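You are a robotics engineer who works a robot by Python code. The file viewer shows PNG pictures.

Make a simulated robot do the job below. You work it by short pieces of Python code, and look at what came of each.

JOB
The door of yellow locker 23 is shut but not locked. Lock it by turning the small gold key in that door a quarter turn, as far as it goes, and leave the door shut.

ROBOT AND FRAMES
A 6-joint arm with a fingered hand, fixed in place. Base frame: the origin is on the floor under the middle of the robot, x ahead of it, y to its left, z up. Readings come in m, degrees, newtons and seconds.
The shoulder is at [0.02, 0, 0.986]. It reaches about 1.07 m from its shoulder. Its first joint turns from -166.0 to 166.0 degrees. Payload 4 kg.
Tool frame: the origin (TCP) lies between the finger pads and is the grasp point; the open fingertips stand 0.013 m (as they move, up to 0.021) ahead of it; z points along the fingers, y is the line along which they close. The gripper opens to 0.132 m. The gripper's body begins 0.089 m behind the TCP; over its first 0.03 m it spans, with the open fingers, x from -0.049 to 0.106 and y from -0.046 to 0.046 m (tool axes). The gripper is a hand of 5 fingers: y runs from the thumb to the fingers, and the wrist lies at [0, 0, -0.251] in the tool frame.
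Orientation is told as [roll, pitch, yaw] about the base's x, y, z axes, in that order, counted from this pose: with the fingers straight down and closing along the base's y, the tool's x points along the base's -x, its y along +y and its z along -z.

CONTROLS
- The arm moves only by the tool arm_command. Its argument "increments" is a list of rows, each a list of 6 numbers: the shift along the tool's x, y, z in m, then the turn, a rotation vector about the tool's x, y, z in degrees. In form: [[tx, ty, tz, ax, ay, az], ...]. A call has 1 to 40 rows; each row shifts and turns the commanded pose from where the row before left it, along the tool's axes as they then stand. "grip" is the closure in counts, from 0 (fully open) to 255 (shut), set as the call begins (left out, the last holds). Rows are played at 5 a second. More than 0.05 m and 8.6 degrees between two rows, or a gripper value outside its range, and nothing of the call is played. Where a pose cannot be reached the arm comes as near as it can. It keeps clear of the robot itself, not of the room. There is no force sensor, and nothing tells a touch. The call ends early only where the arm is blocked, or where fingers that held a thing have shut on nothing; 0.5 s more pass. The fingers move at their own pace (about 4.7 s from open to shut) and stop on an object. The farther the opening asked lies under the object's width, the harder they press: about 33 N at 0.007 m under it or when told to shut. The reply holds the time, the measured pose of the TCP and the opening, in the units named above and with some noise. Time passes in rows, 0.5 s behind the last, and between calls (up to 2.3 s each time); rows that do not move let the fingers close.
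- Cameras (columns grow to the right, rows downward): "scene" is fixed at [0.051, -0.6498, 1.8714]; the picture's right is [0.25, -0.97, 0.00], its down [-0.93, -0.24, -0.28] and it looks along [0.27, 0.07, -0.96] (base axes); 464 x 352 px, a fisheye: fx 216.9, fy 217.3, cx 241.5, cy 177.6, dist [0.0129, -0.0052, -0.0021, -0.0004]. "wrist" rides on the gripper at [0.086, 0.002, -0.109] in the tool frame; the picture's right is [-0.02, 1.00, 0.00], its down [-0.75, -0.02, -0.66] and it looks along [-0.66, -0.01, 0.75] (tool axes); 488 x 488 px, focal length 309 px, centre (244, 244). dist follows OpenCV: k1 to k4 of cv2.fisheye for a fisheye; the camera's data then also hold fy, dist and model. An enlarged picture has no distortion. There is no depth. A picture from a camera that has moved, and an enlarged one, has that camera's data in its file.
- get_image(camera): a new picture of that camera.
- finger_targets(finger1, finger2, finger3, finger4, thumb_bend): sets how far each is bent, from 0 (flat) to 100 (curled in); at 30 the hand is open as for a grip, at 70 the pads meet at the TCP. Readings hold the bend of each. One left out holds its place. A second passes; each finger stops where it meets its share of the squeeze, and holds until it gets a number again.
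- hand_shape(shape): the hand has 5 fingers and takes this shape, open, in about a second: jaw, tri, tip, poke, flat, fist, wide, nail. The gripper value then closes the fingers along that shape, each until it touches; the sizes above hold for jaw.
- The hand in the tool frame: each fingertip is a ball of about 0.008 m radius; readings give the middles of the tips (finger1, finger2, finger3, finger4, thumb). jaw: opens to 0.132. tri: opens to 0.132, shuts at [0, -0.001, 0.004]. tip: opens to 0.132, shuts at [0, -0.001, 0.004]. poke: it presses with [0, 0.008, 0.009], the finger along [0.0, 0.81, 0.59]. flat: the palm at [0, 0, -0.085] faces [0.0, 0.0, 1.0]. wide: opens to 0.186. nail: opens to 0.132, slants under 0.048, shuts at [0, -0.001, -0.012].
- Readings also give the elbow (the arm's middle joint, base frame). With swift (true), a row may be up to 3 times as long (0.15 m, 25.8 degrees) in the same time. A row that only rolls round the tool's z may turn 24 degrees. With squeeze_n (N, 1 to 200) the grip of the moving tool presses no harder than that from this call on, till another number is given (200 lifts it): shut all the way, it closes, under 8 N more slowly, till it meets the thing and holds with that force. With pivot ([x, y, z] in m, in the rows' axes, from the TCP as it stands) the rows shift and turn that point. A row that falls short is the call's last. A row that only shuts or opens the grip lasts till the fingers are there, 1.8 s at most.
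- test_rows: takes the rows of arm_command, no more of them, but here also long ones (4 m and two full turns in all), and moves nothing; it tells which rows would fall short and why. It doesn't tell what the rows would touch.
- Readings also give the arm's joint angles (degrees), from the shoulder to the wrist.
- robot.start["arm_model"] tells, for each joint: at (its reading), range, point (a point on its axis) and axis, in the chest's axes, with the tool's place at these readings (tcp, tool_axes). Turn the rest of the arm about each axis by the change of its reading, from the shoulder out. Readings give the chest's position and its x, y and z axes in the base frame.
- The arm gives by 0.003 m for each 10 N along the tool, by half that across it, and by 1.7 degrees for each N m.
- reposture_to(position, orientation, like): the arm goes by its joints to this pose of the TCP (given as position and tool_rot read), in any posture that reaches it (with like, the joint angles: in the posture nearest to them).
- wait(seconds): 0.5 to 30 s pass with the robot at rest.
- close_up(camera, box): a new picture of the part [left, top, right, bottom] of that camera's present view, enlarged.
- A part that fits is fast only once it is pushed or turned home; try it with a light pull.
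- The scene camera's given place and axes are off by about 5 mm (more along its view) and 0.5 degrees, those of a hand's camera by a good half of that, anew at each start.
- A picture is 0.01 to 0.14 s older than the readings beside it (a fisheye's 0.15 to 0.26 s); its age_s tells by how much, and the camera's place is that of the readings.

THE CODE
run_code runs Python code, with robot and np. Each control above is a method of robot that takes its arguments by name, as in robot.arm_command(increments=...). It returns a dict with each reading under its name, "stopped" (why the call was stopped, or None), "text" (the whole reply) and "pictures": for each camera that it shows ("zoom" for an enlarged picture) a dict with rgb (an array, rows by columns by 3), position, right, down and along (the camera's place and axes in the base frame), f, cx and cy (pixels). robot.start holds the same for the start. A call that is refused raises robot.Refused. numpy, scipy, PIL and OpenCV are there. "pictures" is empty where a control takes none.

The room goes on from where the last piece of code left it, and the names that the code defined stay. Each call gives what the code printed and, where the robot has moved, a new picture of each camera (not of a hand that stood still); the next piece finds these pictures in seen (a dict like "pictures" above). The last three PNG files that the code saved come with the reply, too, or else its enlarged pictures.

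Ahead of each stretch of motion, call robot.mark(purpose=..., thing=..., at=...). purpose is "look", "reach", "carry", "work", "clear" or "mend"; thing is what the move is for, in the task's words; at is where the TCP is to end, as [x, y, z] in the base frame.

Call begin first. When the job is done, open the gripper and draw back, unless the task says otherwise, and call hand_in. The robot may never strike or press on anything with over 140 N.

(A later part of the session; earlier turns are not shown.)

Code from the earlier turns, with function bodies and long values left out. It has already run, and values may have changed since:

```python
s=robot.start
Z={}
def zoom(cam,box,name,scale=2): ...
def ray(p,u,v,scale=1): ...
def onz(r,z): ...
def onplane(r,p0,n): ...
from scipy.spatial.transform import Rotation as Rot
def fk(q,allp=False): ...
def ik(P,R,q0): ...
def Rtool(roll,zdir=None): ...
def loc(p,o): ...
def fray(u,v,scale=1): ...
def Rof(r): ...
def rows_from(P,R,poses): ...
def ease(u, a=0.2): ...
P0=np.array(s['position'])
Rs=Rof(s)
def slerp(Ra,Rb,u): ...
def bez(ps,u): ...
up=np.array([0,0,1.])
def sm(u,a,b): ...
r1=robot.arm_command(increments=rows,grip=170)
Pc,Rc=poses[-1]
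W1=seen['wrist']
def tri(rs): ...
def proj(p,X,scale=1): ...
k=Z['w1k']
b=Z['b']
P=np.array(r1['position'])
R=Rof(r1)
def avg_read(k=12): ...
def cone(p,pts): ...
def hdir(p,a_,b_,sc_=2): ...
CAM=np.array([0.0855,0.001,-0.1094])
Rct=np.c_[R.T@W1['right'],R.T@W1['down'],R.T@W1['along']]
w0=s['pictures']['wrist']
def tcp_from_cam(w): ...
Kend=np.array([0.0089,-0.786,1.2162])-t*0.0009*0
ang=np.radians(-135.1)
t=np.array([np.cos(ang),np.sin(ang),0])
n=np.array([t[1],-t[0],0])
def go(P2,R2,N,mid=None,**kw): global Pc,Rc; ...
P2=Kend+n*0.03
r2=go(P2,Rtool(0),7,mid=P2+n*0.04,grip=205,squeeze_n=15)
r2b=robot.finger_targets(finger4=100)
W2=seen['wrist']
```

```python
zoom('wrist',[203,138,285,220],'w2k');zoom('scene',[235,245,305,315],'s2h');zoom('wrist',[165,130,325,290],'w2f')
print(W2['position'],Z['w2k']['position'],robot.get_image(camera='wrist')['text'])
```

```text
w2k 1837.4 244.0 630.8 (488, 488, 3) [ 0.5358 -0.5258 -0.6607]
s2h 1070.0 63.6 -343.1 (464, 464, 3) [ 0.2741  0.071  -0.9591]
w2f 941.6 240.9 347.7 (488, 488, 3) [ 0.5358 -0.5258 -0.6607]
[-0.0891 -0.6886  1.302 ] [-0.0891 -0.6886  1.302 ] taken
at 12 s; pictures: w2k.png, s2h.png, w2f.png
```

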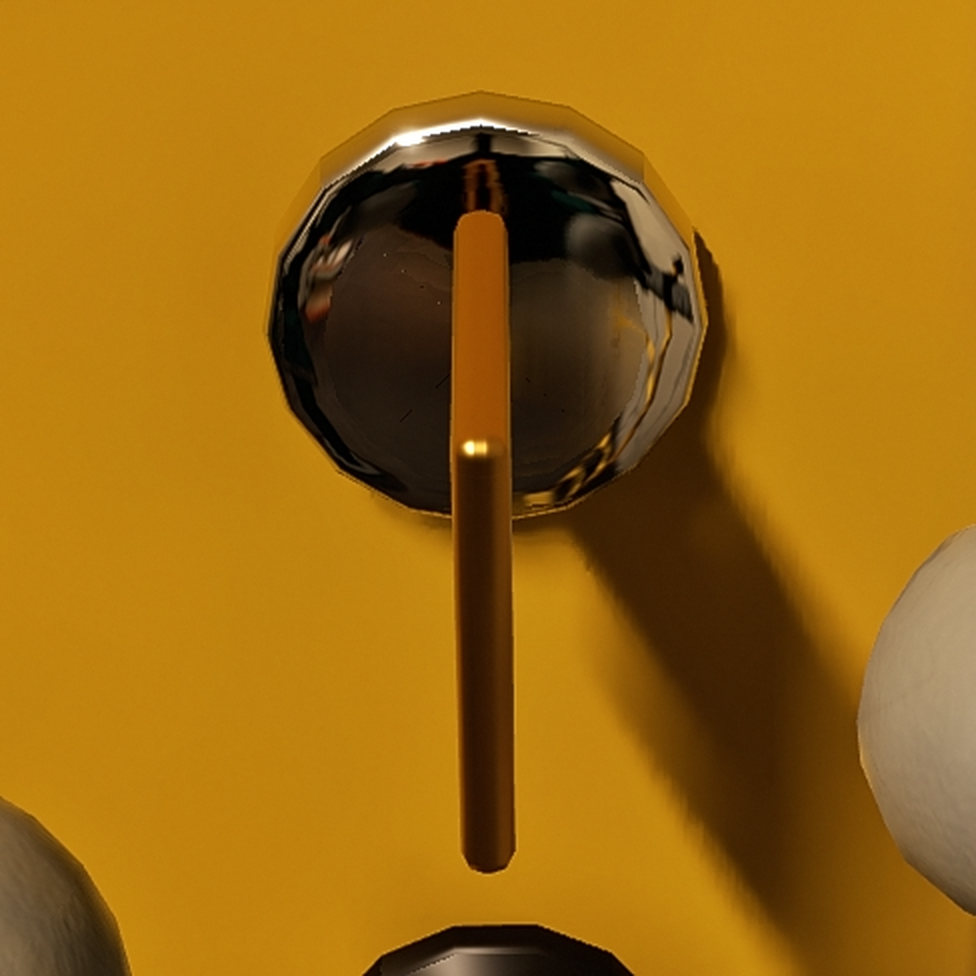

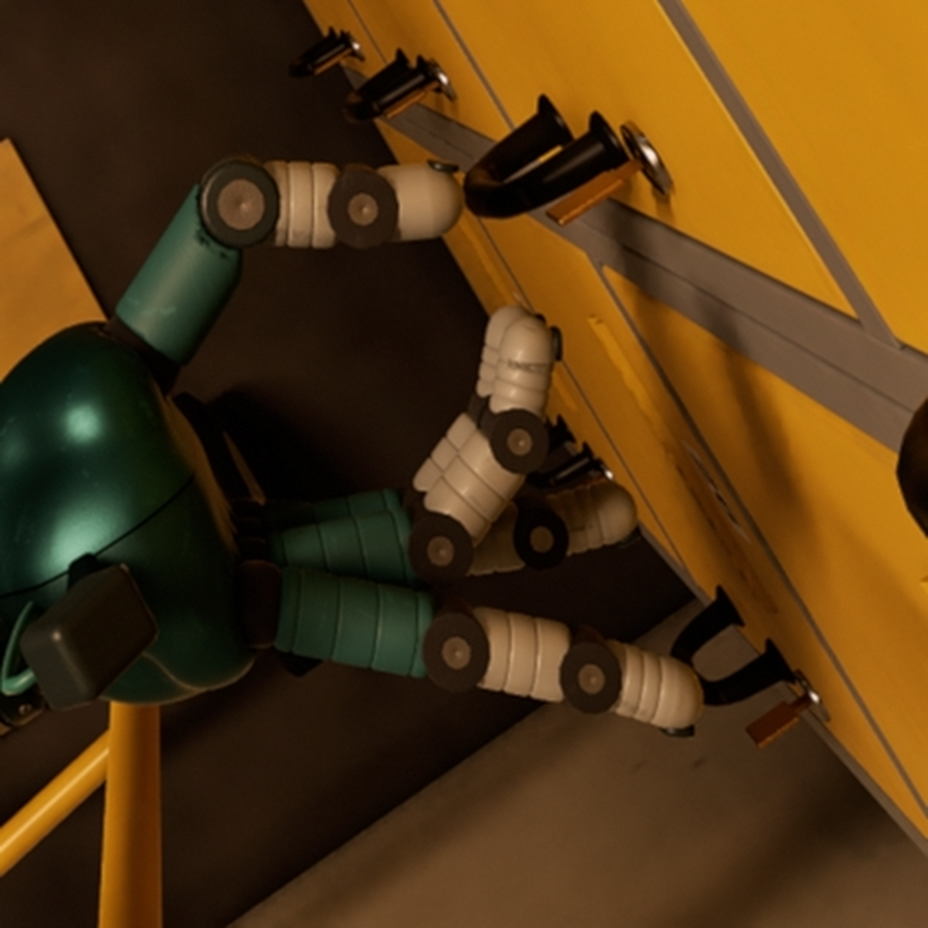

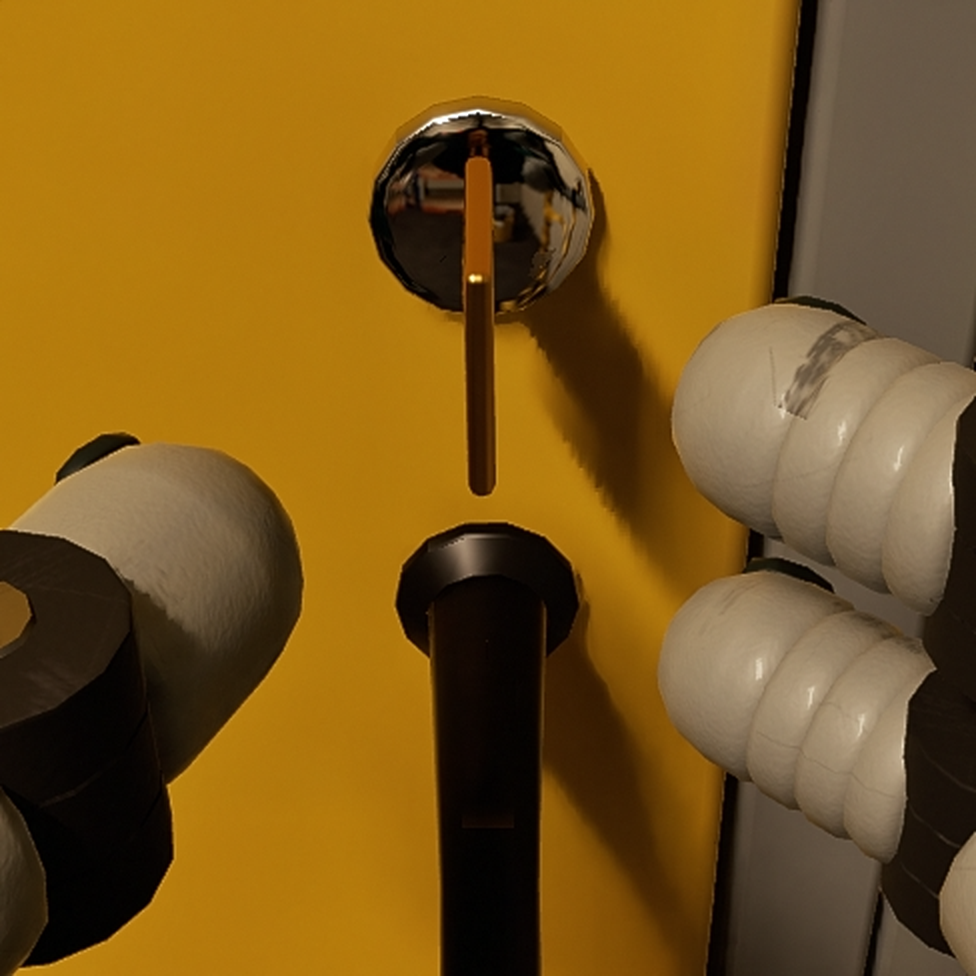

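```python
k2=Z['w2k'];h2=Z['s2h'];f2=Z['w2f']
P=np.array(r2b['position']);R=Rof(r2b);cam=W2['position']
print('cam in tool',R.T@(cam-P), 'P-Pc',R.T@(P-Pc),np.degrees(Rot.from_matrix(Rc.T@R).as_rotvec()))
outl={1:[(672,420),(674,388),(690,352),(718,324),(750,308),(780,303),(681,455),(700,484)],
2:[(659,680),(660,650),(671,620),(697,592),(728,575),(760,571),(667,710),(682,735)],
4:[(303,592),(300,555),(288,515),(264,480),(235,458),(205,446),(150,443),(290,628)]}
offs=[]
for i,pts in outl.items():
    a_,an=cone(f2,pts);X=P+R@np.array(r2b['fingertips'][i]);dist=np.linalg.norm(X-cam)
    offs.append(R.T@(cam+a_*dist-X));print(i,'radius',dist*np.sin(an),'seen - true (tool)',offs[-1])
print('implied cam',R.T@(cam-P)-np.mean(offs,0),CAM)
for nm,r_ in [('lock',[ray(k,466,423,2),ray(k2,486,325,2),ray(b,592,468,2)]),('key top outer',[ray(k,581,378,2),ray(k2,482,449,2),ray(b,459,568,2)]),('key bot outer',[ray(k,557,755,2),ray(k2,489,870,2),ray(b,436,555,2)]),('key top inner',[ray(k,508,280,2),ray(k2,481,213,2)])]:
    x,e=tri(r_[:2]);x3,e3=tri(r_);print(nm,R.T@(x-P),e,R.T@(x3-P),e3)
# hand features in the same two pictures
for nm,a_,b_ in [('f2 dip',(519,441),(345,200.5)),('f2 pip',(440,550),(411,261.5)),('th dip',(361,209),(159,232)),('th pip',(240,203),(77,289))]:
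    x,e=tri([ray(h2,*a_,2),ray(W2,*b_,1)]);print(nm,R.T@(x-P),e)
for i,a_ in [(1,(527,343)),(4,(426,202))]:
    x,e=tri([ray(h2,*a_,2),(cam,cone(f2,outl[i])[0])]);print(i,R.T@(x-P),r2b['fingertips'][i],e)
for a_,b_ in [((561,224),(482,449)),((548,216),(489,870))]:
    x,e=tri([ray(h2,*a_,2),ray(k2,*b_,2)]);print('key',R.T@(x-P),e)
zoom('scene',[258,245,296,283],'s2k')
```

```text
cam in tool [ 0.0851  0.0017 -0.1064] P-Pc [ 0.0003 -0.0005 -0.0021] [-0.1    -0.2021 -0.2217]
1 radius 0.007360111557447597 seen - true (tool) [0.0013 0.0007 0.0007]
2 radius 0.007741188013372299 seen - true (tool) [0.0005 0.0002 0.0004]
4 radius 0.009576186412339788 seen - true (tool) [0.0009 0.0007 0.0009]
implied cam [ 0.0842  0.0011 -0.107 ] [ 0.0855  0.001  -0.1094]
lock [0.0018 0.0002 0.0578] [0.0002, 0.0002] [0.     0.0004 0.0625] [0.0011, 0.0005, 0.0007]
key top outer [0.0119 0.0001 0.0275] [0.0001, 0.0001] [0.0101 0.0003 0.032 ] [0.0011, 0.0006, 0.0008]
key bot outer [-0.0091  0.0001  0.0276] [0.0002, 0.0002] [-0.0112  0.0003  0.0319] [0.0011, 0.0007, 0.0007]
key top inner [0.0125 0.0001 0.0476] [0.0002, 0.0002] [0.0125 0.0001 0.0476] [0.0002, 0.0002]
f2 dip [ 0.0206  0.0377 -0.0087] [0.0006, 0.0006]
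f2 pip [ 0.0204  0.049  -0.0411] [0.0007, 0.0007]
th dip [ 0.0115 -0.032  -0.0143] [0.0003, 0.0003]
th pip [ 0.0128 -0.0508 -0.043 ] [0.0008, 0.0008]
1 [0.0123 0.0206 0.007 ] [0.0117, 0.0203, 0.0053] [0.0006, 0.0006]
4 [ 0.0018 -0.0226  0.0031] [0.0002, -0.0234, 0.0032] [0.0001, 0.0001]
key [0.0094 0.     0.0322] [0.0, 0.0]
key [-0.0121  0.0002  0.0324] [0.0003, 0.0003]
s2k 1730.9 -77.5 -511.6 (464, 464, 3) [ 0.2741  0.071  -0.9591]
at 12 s; pictures: s2k.png
```

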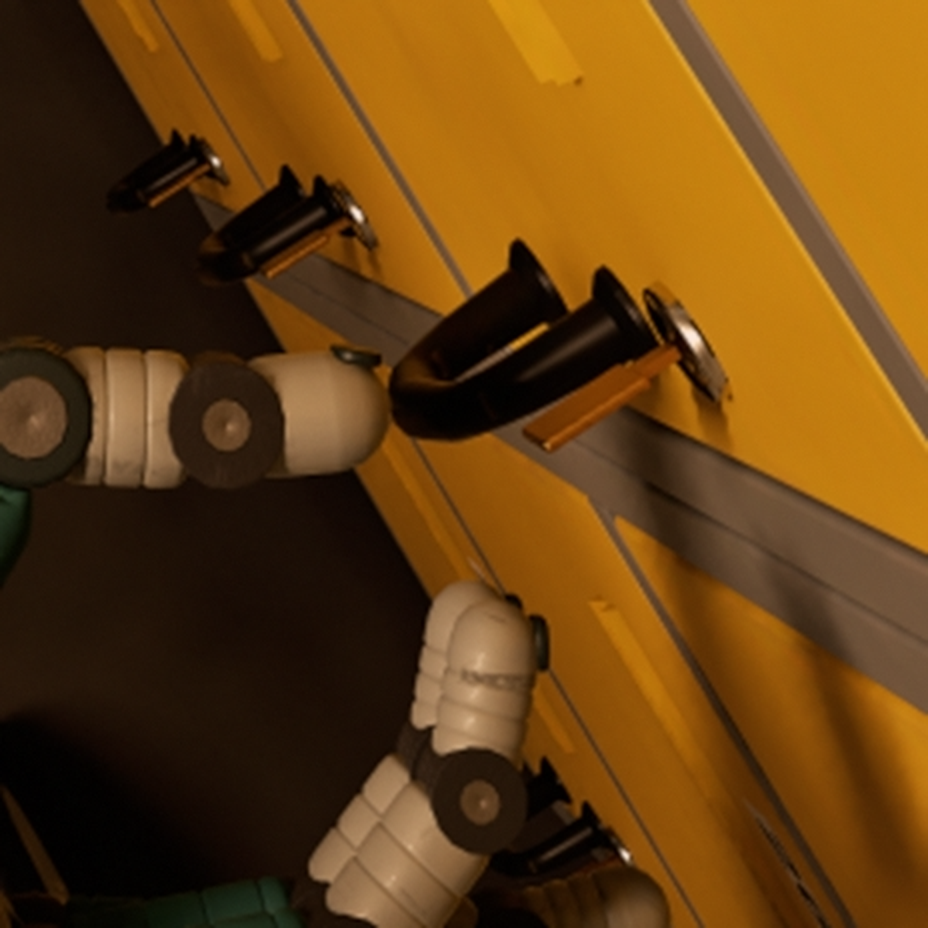

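```python
sk=Z['s2k']
for i,pts in {4:[(390,408),(384,382),(385,438),(365,462),(340,470)],1:[(500,598),(478,606),(467,625),(520,605),(532,625)],2:[(468,581),(442,591),(429,618),(490,587)]}.items():
    a_,an=cone(sk,pts);x,e=tri([(sk['position'],a_),(cam,cone(f2,outl[i])[0])]);print(i,R.T@(x-P)-r2b['fingertips'][i],np.linalg.norm(x-sk['position'])*np.sin(an),e)
for a_,b_ in [((548,448),(482,449)),((525,434),(489,871))]:
    x,e=tri([ray(sk,*a_,2),ray(k2,*b_,2)]);print('key',R.T@(x-P),e)
r3=robot.wait(seconds=2);print(r3['text'])
zoom('scene',[235,245,305,315],'s3h')
```

```text
4 [0.0007 0.0006 0.0011] 0.010067730375520573 [0.0, 0.0]
1 [-0.0008  0.0006  0.0038] 0.0056403008888851235 [0.0007, 0.0007]
2 [-0.0003  0.0004  0.0013] 0.007416525826301523 [0.0, 0.0]
key [0.0092 0.     0.0325] [0.0, 0.0]
key [-0.0124  0.      0.0325] [0.0001, 0.0001]
t: 13.5
position: [-0.0134, -0.7629, 1.2164]
tool_rot: [47.2, 89.6, -178.2]
gripper_width: 0.1141
shape: fingers
bend: [3.0, 62.0, 62.0, 67.0, 61.0]
fingertips: [[0.0348, 0.0991, -0.0093], [0.0117, 0.0203, 0.0053], [-0.0112, 0.0212, 0.0056], [-0.0354, 0.0113, 0.0089], [0.0002, -0.0234, 0.0032]]
joint angles: [117.2, 40.9, 0.0, 73.2, -73.4, -7.1, 66.7]
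elbow: [-0.128, -0.2937, 1.3005]
chest position: [-0.001, -0.0, 0.9869]
chest axes: [[1.0, 0.0, 0.0], [0.0, 1.0, 0.0], [0.0, 0.0, 1.0]]
s3h 1070.0 63.6 -343.1 (464, 464, 3) [ 0.2741  0.071  -0.9591]
at 14 s; pictures: scene, wrist, s3h.png
```

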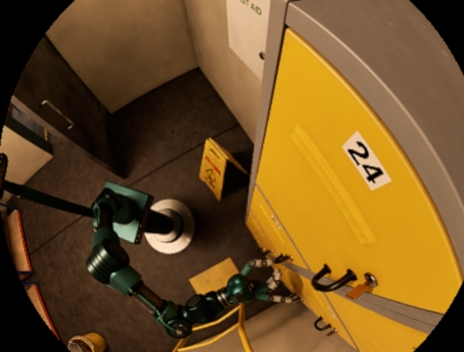

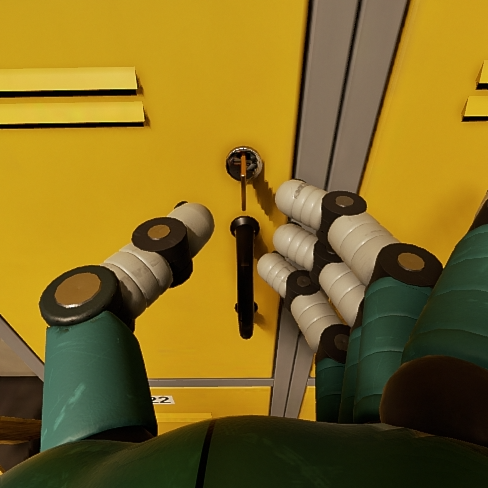

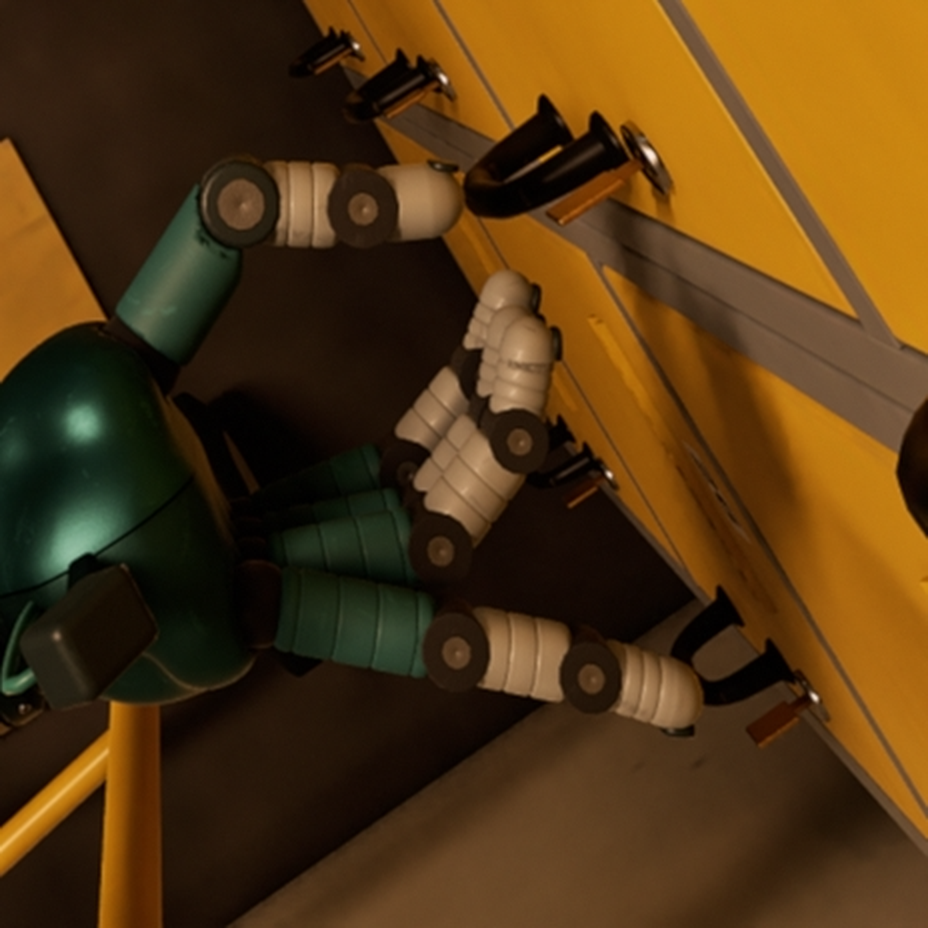

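```python
r3=robot.wait(seconds=1.6);print(r3['text'])
zoom('scene',[235,245,305,315],'s3h')
```

```text
t: 15.1
position: [-0.0134, -0.7629, 1.2164]
tool_rot: [47.4, 89.8, -177.8]
gripper_width: 0.1142
shape: fingers
bend: [3.0, 62.0, 62.0, 82.0, 61.0]
fingertips: [[0.0348, 0.0991, -0.0093], [0.0117, 0.0203, 0.0053], [-0.0112, 0.0212, 0.0056], [-0.0342, -0.0153, -0.0078], [0.0002, -0.0234, 0.0032]]
joint angles: [117.2, 40.9, 0.0, 73.2, -73.4, -7.1, 66.7]
elbow: [-0.128, -0.2937, 1.3005]
chest position: [-0.001, -0.0, 0.9869]
chest axes: [[1.0, 0.0, 0.0], [0.0, 1.0, 0.0], [0.0, 0.0, 1.0]]
s3h 1070.0 63.6 -343.1 (464, 464, 3) [ 0.2741  0.071  -0.9591]
at 15 s; pictures: scene, wrist, s3h.png
```

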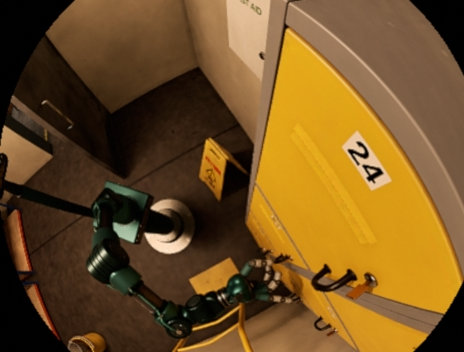

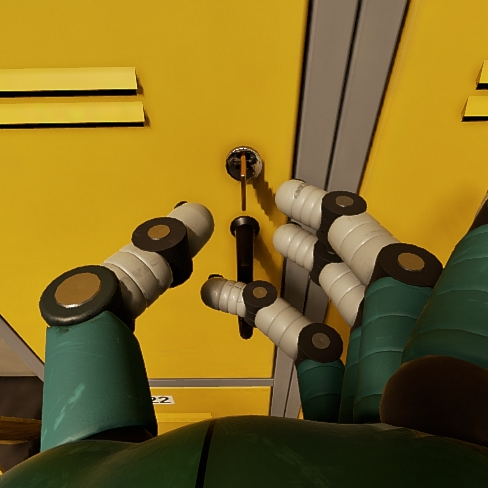

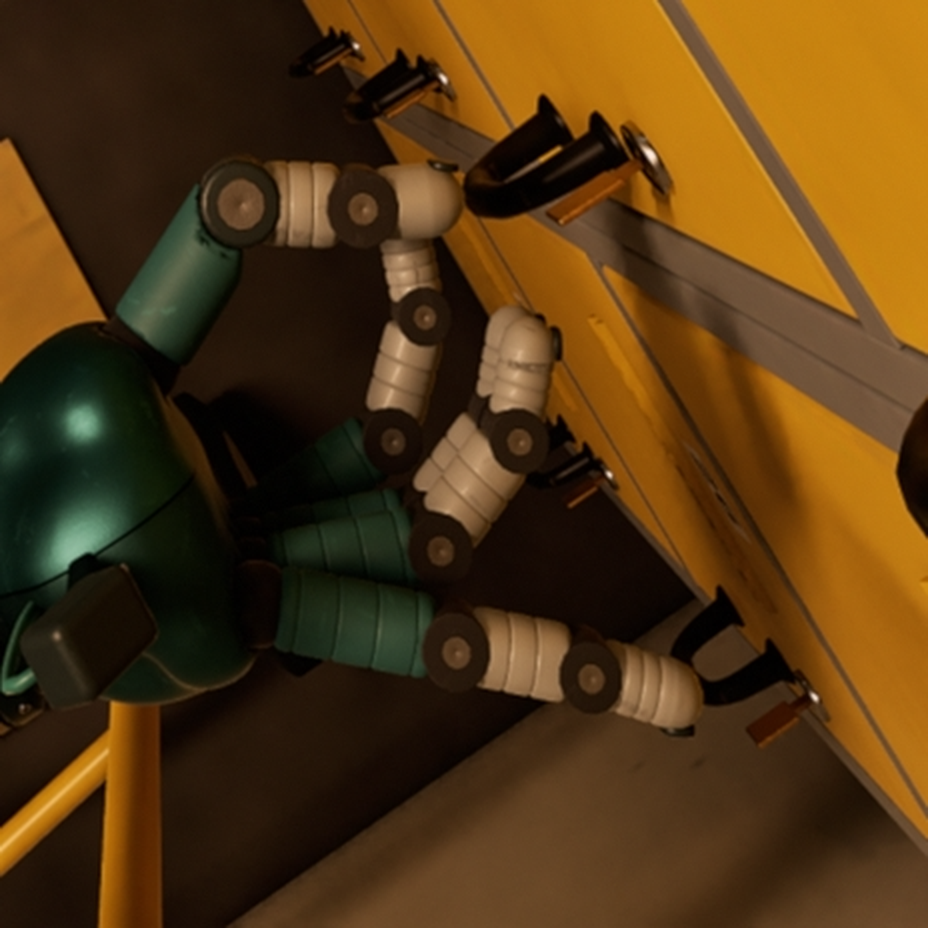

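```python
P3=Pc+Rc@np.array([-0.0018,-0.0003,0.0365])
robot.mark(purpose='reach',thing='small gold key in the door of locker 23',at=[float(x) for x in P3])
r4=go(P3,Rc,6)
zoom('wrist',[165,160,325,320],'w4f');zoom('scene',[258,240,304,286],'s4k')
```

```text
None t: 16.9
position: [0.0131, -0.7878, 1.2169]
tool_rot: [45.8, 89.7, -179.4]
gripper_width: 0.1142
shape: fingers
bend: [3.0, 62.0, 62.0, 90.0, 61.0]
fingertips: [[0.0348, 0.0991, -0.0093], [0.0117, 0.0203, 0.0053], [-0.0112, 0.0212, 0.0056], [-0.0349, -0.0219, -0.0237], [0.0002, -0.0234, 0.0032]]
joint angles: [113.9, 42.6, 0.0, 69.5, -70.1, -7.7, 69.0]
elbow: [-0.1161, -0.3097, 1.2928]
joints allow a turn about the tool's z of: [100.0, -240.0]
chest position: [-0.001, -0.0, 0.9869]
chest axes: [[1.0, 0.0, 0.0], [0.0, 1.0, 0.0], [0.0, 0.0, 1.0]]
w4f 941.6 240.9 256.2 (488, 488, 3) [ 0.5362 -0.5248 -0.6612]
s4k 1730.9 -115.7 -508.5 (464, 464, 3) [ 0.2741  0.071  -0.9591]
at 17 s; pictures: scene, wrist, w4f.png, s4k.png
```

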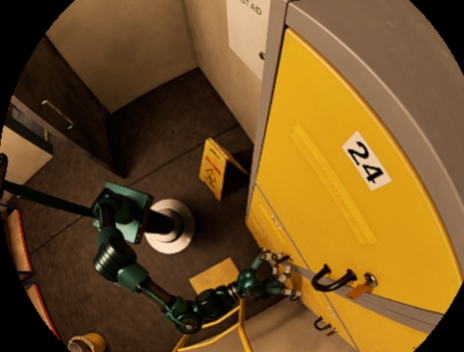

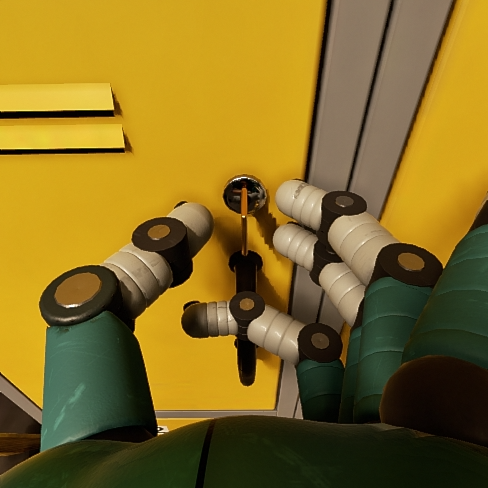

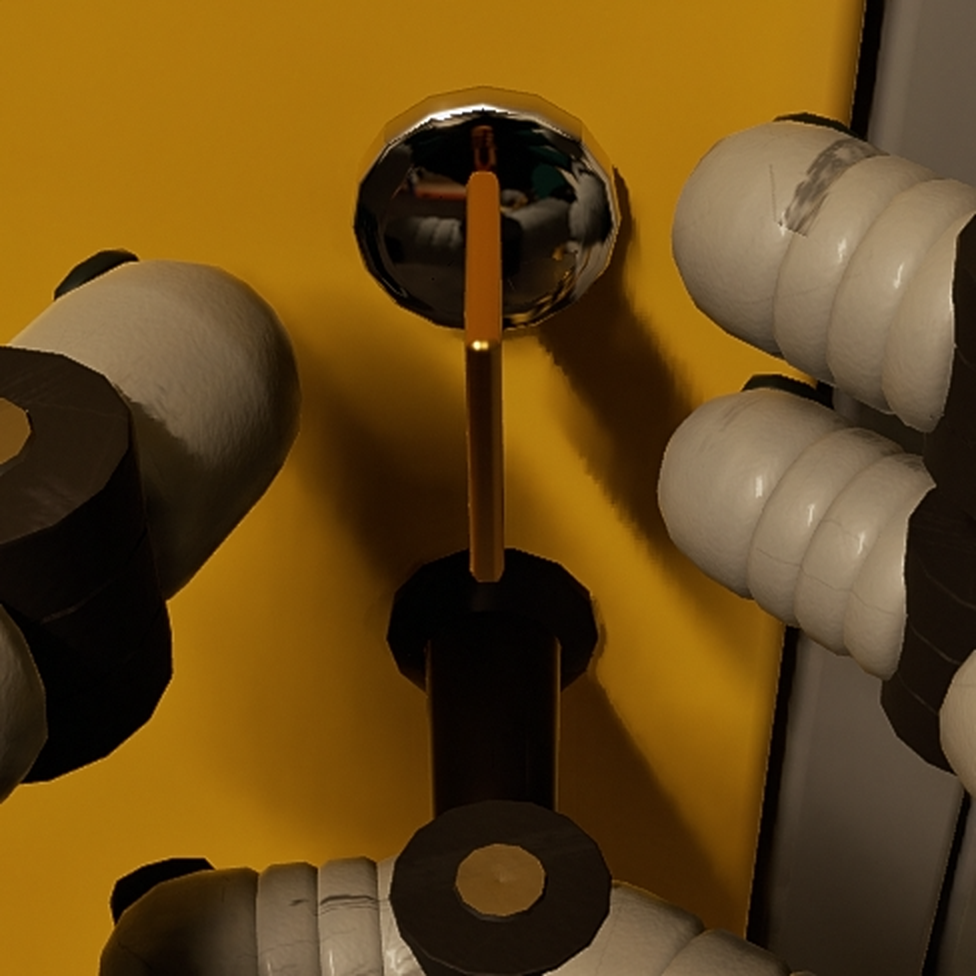

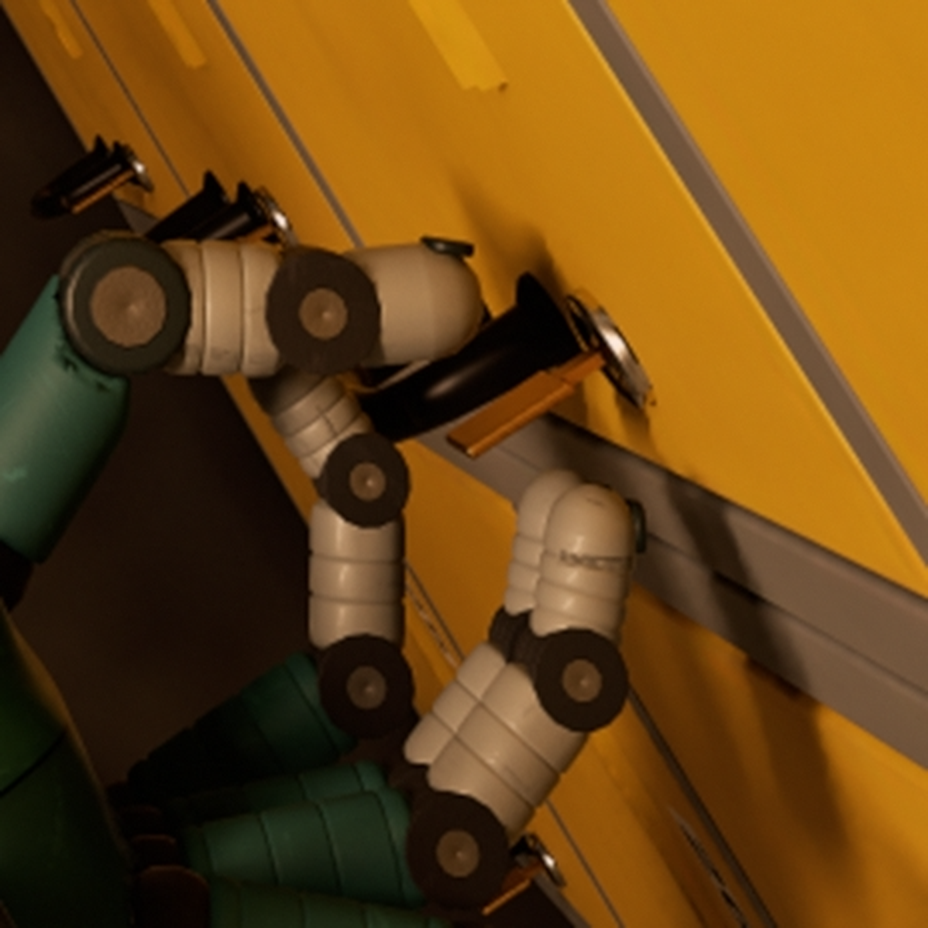

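```python
f4=Z['w4f'];s4=Z['s4k'];P=np.array(r4['position']);R=Rof(r4);cam=f4['position']
dv=2*(f4['cy']-f2['cy']);o=[]
for i,pts in {4:[(482,297),(476,271),(477,327),(457,351),(432,359)],1:[(593,484),(570,489),(552,507),(615,491),(629,511)],2:[(562,471),(536,480),(520,505),(580,477)]}.items():
    a_,an=cone(s4,pts);x,e=tri([(s4['position'],a_),(cam,cone(f4,[(u,v+dv) for u,v in outl[i]])[0])]);o.append(R.T@(x-P)-r4['fingertips'][i]);print(i,R.T@(x-P),o[-1],np.linalg.norm(x-s4['position'])*np.sin(an),e)
for a_,b_ in [((471,454),(484,346)),((448,440),(487,580))]:
    x,e=tri([ray(s4,*a_,2),ray(f4,*b_,2)]);print('key',R.T@(x-P),R.T@(x-P)-np.mean(o,0),e)
```

```text
4 [-0.0003 -0.0227  0.0041] [-0.0005  0.0007  0.0009] 0.010424071865436922 [0.0003, 0.0003]
1 [0.0109 0.0213 0.0072] [-0.0008  0.001   0.0019] 0.007154965787348215 [0.0001, 0.0001]
2 [-0.0125  0.022   0.0066] [-0.0013  0.0008  0.001 ] 0.007682085278167936 [0.0004, 0.0004]
key [ 0.0093  0.0009 -0.004 ] [ 0.0102  0.0001 -0.0053] [0.0002, 0.0002]
key [-0.012   0.0008 -0.004 ] [-0.0111 -0.     -0.0053] [0.0004, 0.0004]
at 17 s; pictures: none, as the robot has not moved
```

```python
r5=robot.finger_targets(finger2=73,finger3=73,thumb_bend=73);print(r5['text'])
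zoom('wrist',[165,160,325,320],'w5f');zoom('scene',[258,240,304,286],'s5k')
```

```text
t: 18.2
position: [0.0136, -0.7873, 1.2153]
tool_rot: [47.6, 89.7, -177.7]
gripper_width: 0.0998
shape: fingers
bend: [2.0, 71.0, 71.0, 96.0, 70.0]
fingertips: [[0.0348, 0.0991, -0.0093], [0.0122, 0.0069, 0.0038], [-0.0118, 0.0064, 0.0038], [-0.0353, -0.0229, -0.0371], [-0.0004, -0.0078, 0.0024]]
joint angles: [113.9, 42.6, 0.0, 69.7, -70.1, -7.7, 68.9]
elbow: [-0.116, -0.3092, 1.291]
chest position: [-0.001, 0.0001, 0.9869]
chest axes: [[1.0, 0.0, 0.0], [0.0, 1.0, -0.0001], [0.0, 0.0001, 1.0]]
w5f 941.6 240.9 256.2 (488, 488, 3) [ 0.5384 -0.5245 -0.6595]
s5k 1730.9 -115.7 -508.5 (464, 464, 3) [ 0.2741  0.071  -0.9591]
at 18 s; pictures: scene, wrist, w5f.png, s5k.png
```

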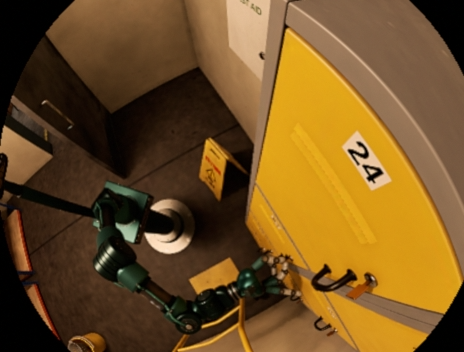

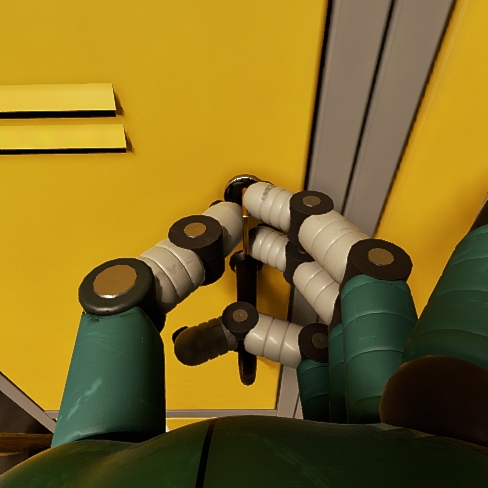

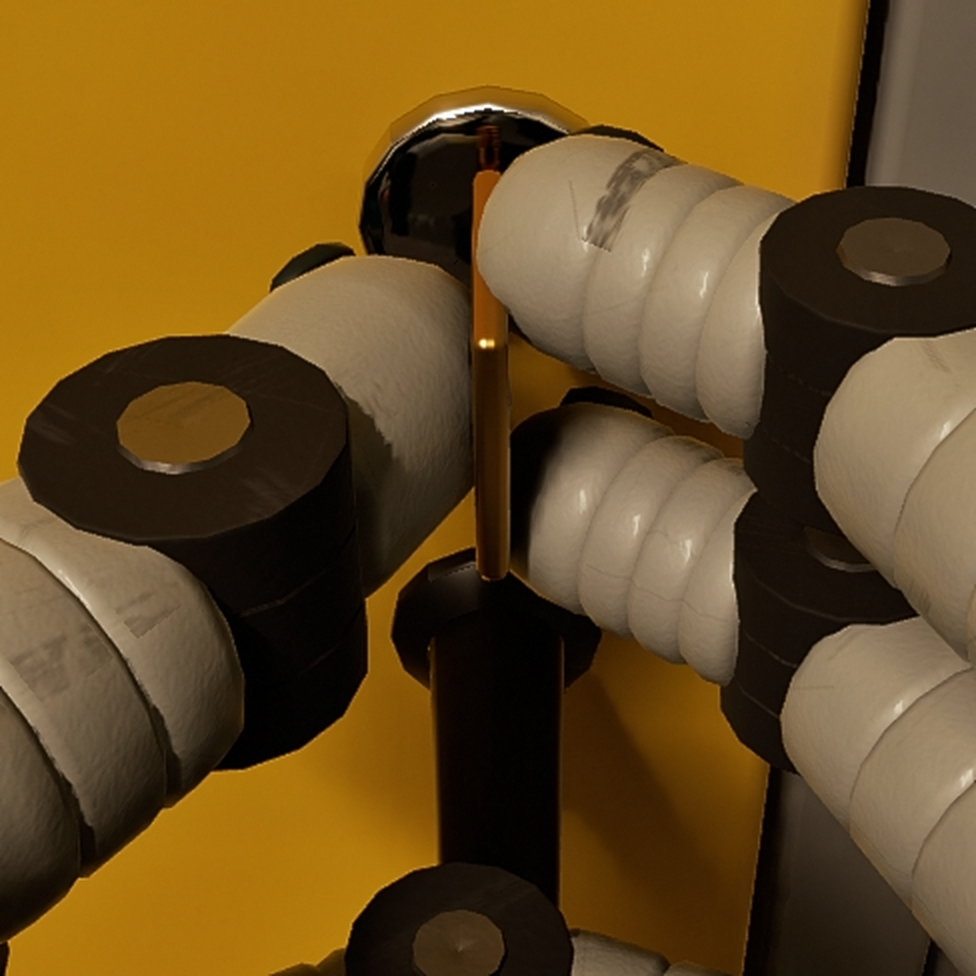

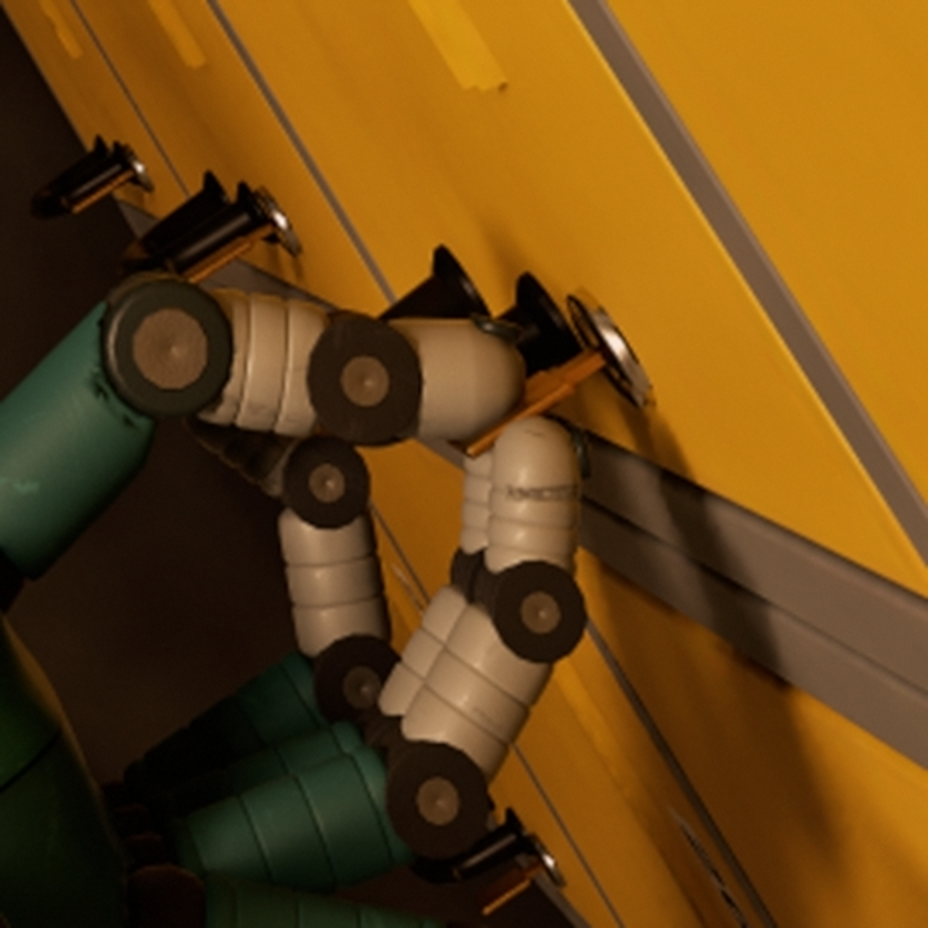

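```python
robot.mark(purpose='work',thing='small gold key in the door of locker 23',at=[float(x) for x in Pc])
roll=0
def turn(steps,**kw):
    global Rc,roll
    r=robot.arm_command(increments=[[0,0,0,0,0,float(a)] for a in steps],**kw)
    roll+=sum(steps);Rc=Rc@Rot.from_euler('z',sum(steps),degrees=True).as_matrix()
    print(r['stopped'],r['text']);print('roll cmd',roll,'meas',np.degrees(Rot.from_matrix(Rtool(0).T@Rof(r)).as_rotvec()))
    return r
r6=turn([3,3,3,3])
zoom('wrist',[165,160,325,320],'w6f');zoom('scene',[258,240,304,286],'s6k')
```

```text
None t: 19.4
position: [0.0139, -0.7883, 1.2152]
tool_rot: [-88.7, 78.3, 46.1]
gripper_width: 0.0988
shape: fingers
bend: [2.0, 71.0, 70.0, 98.0, 71.0]
fingertips: [[0.0348, 0.0991, -0.0093], [0.0122, 0.0069, 0.0038], [-0.0119, 0.0087, 0.0036], [-0.0348, -0.0222, -0.0383], [0.0004, -0.0069, 0.0028]]
joint angles: [113.9, 42.6, 0.0, 69.6, -70.2, -7.6, 80.8]
elbow: [-0.116, -0.3092, 1.291]
joints allow a turn about the tool's z of: [90.0, -250.0]
chest position: [-0.001, 0.0001, 0.9869]
chest axes: [[1.0, 0.0, 0.0], [0.0, 1.0, -0.0001], [0.0, 0.0001, 1.0]]
roll cmd 12 meas [-0.0997 -0.2552 11.6972]
w6f 941.6 240.9 256.2 (488, 488, 3) [ 0.633  -0.4283 -0.6449]
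s6k 1730.9 -115.7 -508.5 (464, 464, 3) [ 0.2741  0.071  -0.9591]
at 19 s; pictures: scene, wrist, w6f.png, s6k.png
```

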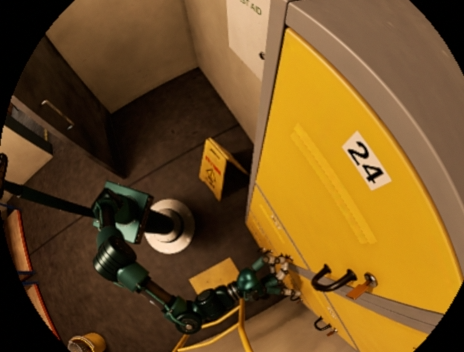

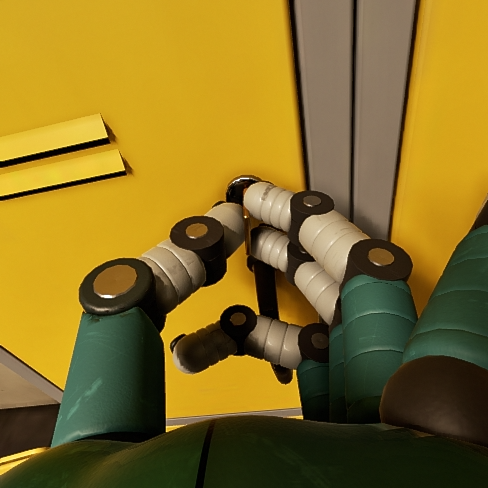

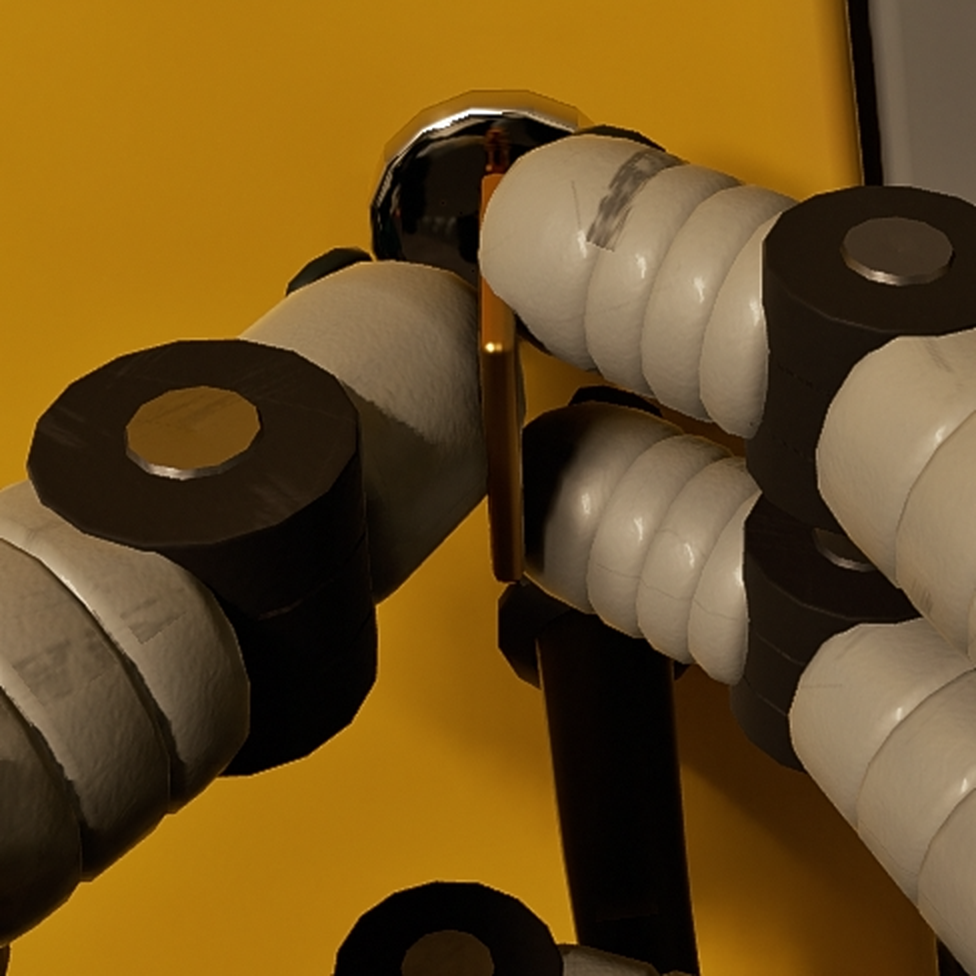

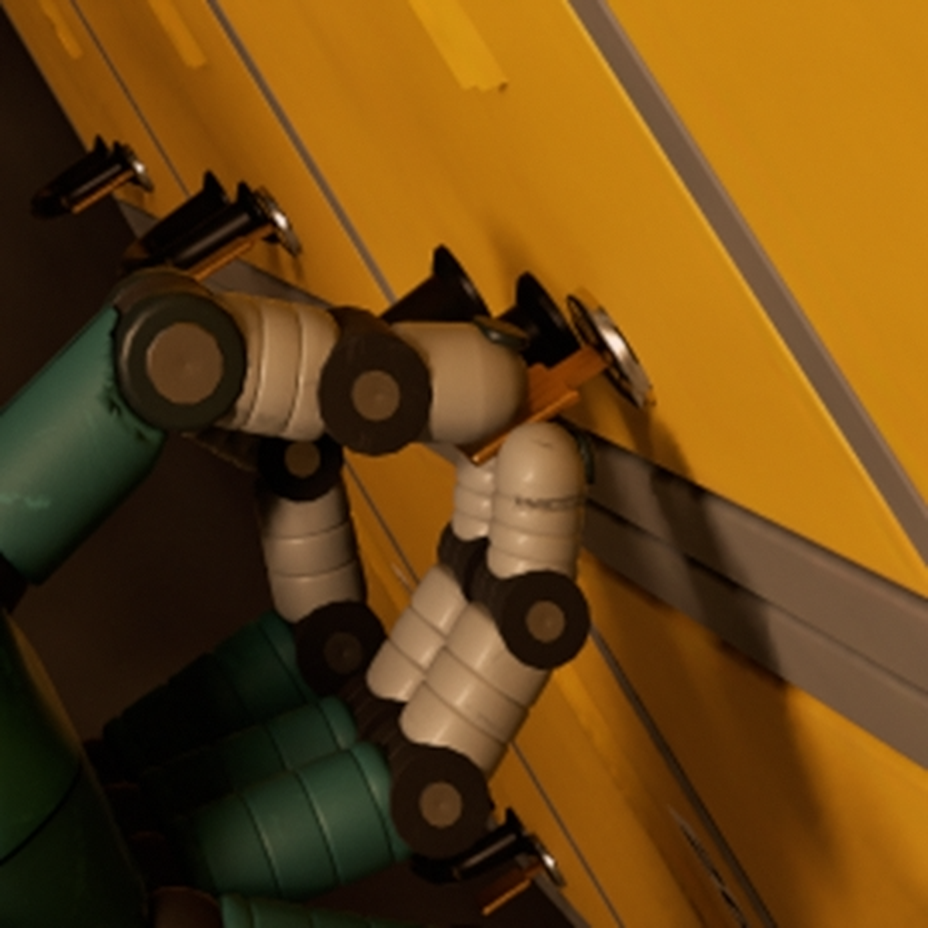

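```python
r7=turn([4,6,7,7,7,7,6,4])
zoom('wrist',[165,160,325,320],'w7f');zoom('scene',[258,240,304,286],'s7k')
```

```text
None t: 21.3
position: [0.0139, -0.7895, 1.2172]
tool_rot: [-89.8, 30.3, 45.1]
gripper_width: 0.0989
shape: fingers
bend: [2.0, 71.0, 70.0, 98.0, 71.0]
fingertips: [[0.0357, 0.1009, -0.01], [0.0118, 0.0078, 0.0038], [-0.0119, 0.0087, 0.0036], [-0.0348, -0.0222, -0.0383], [0.0004, -0.0069, 0.0028]]
joint angles: [113.9, 42.8, 0.0, 69.2, -70.3, -7.6, 129.0]
elbow: [-0.116, -0.3079, 1.2897]
joints allow a turn about the tool's z of: [40.0, -300.0]
chest position: [-0.001, 0.0001, 0.9869]
chest axes: [[1.0, 0.0, 0.0], [0.0, 1.0, -0.0001], [0.0, 0.0001, 1.0]]
roll cmd 60 meas [-0.     -0.2084 59.6996]
w7f 941.6 240.9 256.2 (488, 488, 3) [ 0.9384 -0.126  -0.3218]
s7k 1730.9 -115.7 -508.5 (464, 464, 3) [ 0.2741  0.071  -0.9591]
at 21 s; pictures: scene, wrist, w7f.png, s7k.png
```

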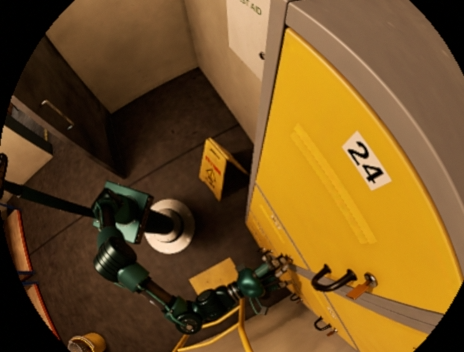

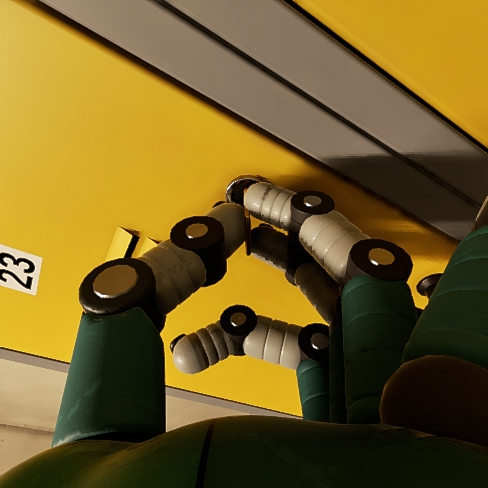

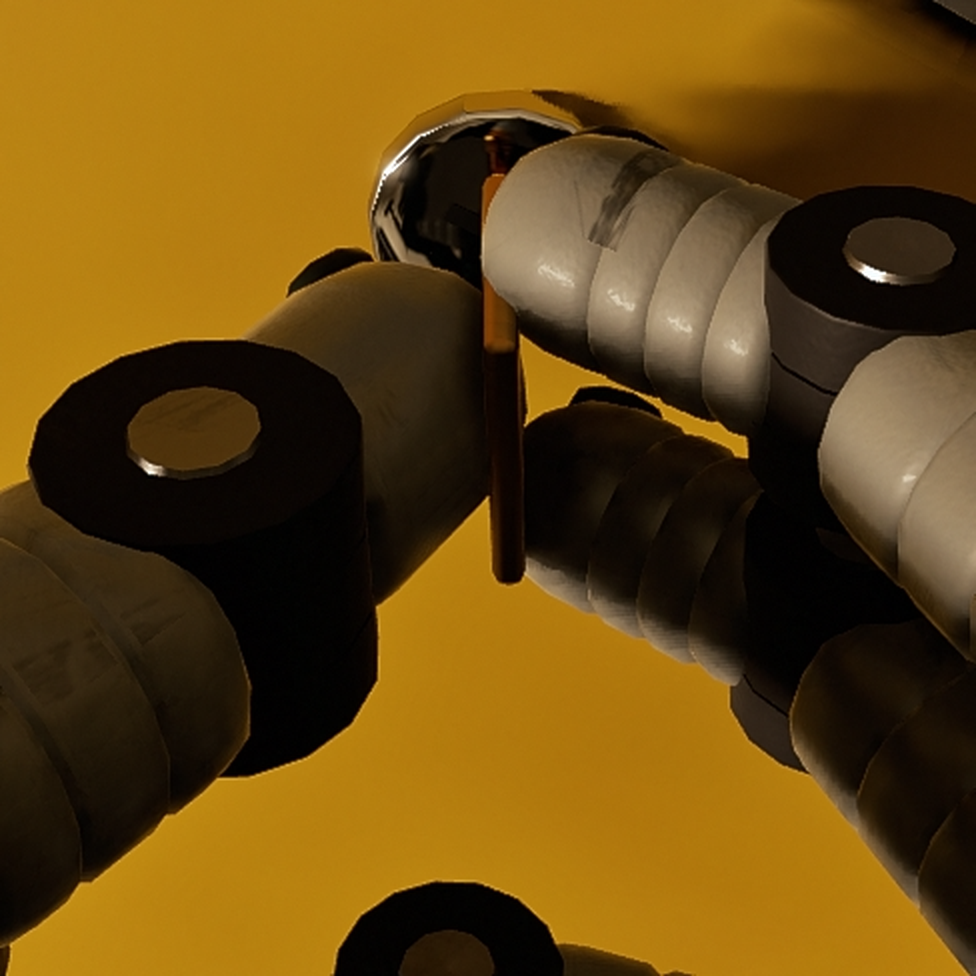

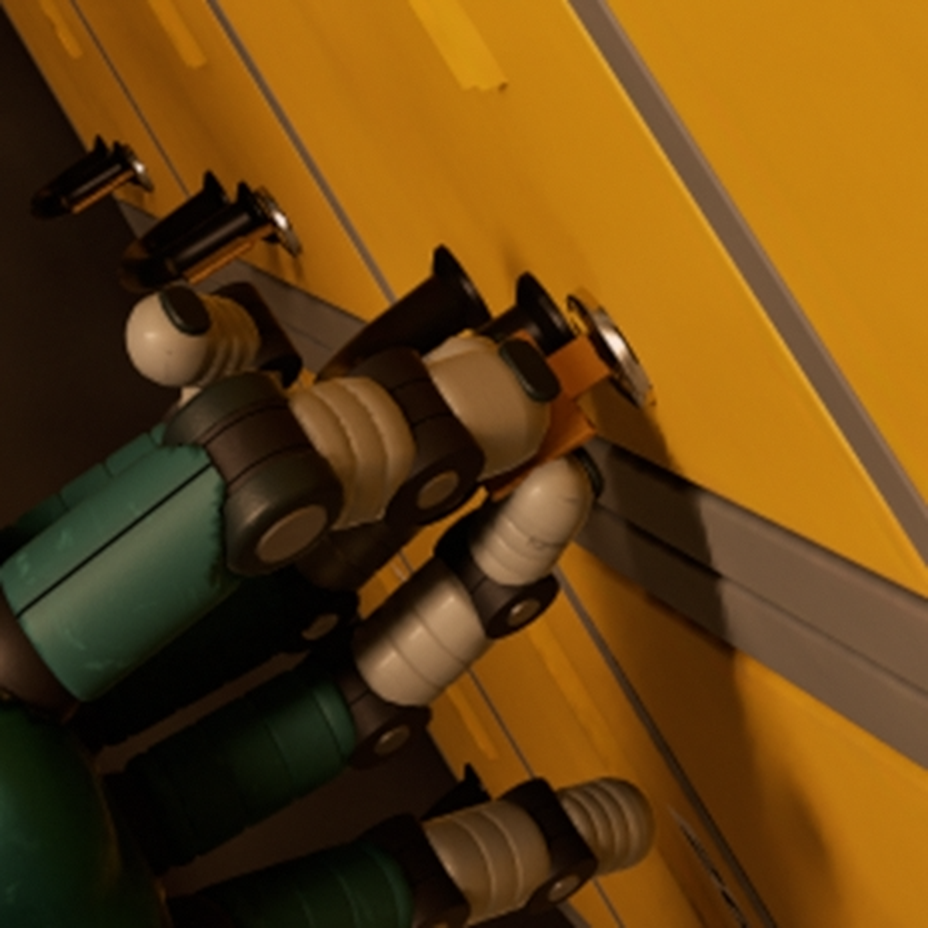

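```python
r8=turn([4,6,7,6,5,4,2,2])
zoom('wrist',[165,160,325,320],'w8f');zoom('scene',[258,240,304,286],'s8k')
```

```text
None t: 23.4
position: [0.0135, -0.7897, 1.2169]
tool_rot: [-89.9, -5.7, 45.1]
gripper_width: 0.0995
shape: fingers
bend: [2.0, 71.0, 70.0, 98.0, 71.0]
fingertips: [[0.0357, 0.1011, -0.0108], [0.0125, 0.0072, 0.0038], [-0.0129, 0.009, 0.0036], [-0.0348, -0.0222, -0.0383], [0.0004, -0.0069, 0.0028]]
joint angles: [114.0, 42.9, 0.0, 69.0, -70.4, -7.5, 165.1]
elbow: [-0.1171, -0.308, 1.2897]
joints allow a turn about the tool's z of: [0.0, -330.0]
chest position: [-0.001, 0.0001, 0.9869]
chest axes: [[1.0, 0.0, 0.0], [0.0, 1.0, -0.0001], [0.0, 0.0001, 1.0]]
roll cmd 96 meas [ 0.0756 -0.2505 95.6997]
w8f 941.6 240.9 256.2 (488, 488, 3) [ 0.9947 -0.0692  0.076 ]
s8k 1730.9 -115.7 -508.5 (464, 464, 3) [ 0.2741  0.071  -0.9591]
at 23 s; pictures: scene, wrist, w8f.png, s8k.png
```

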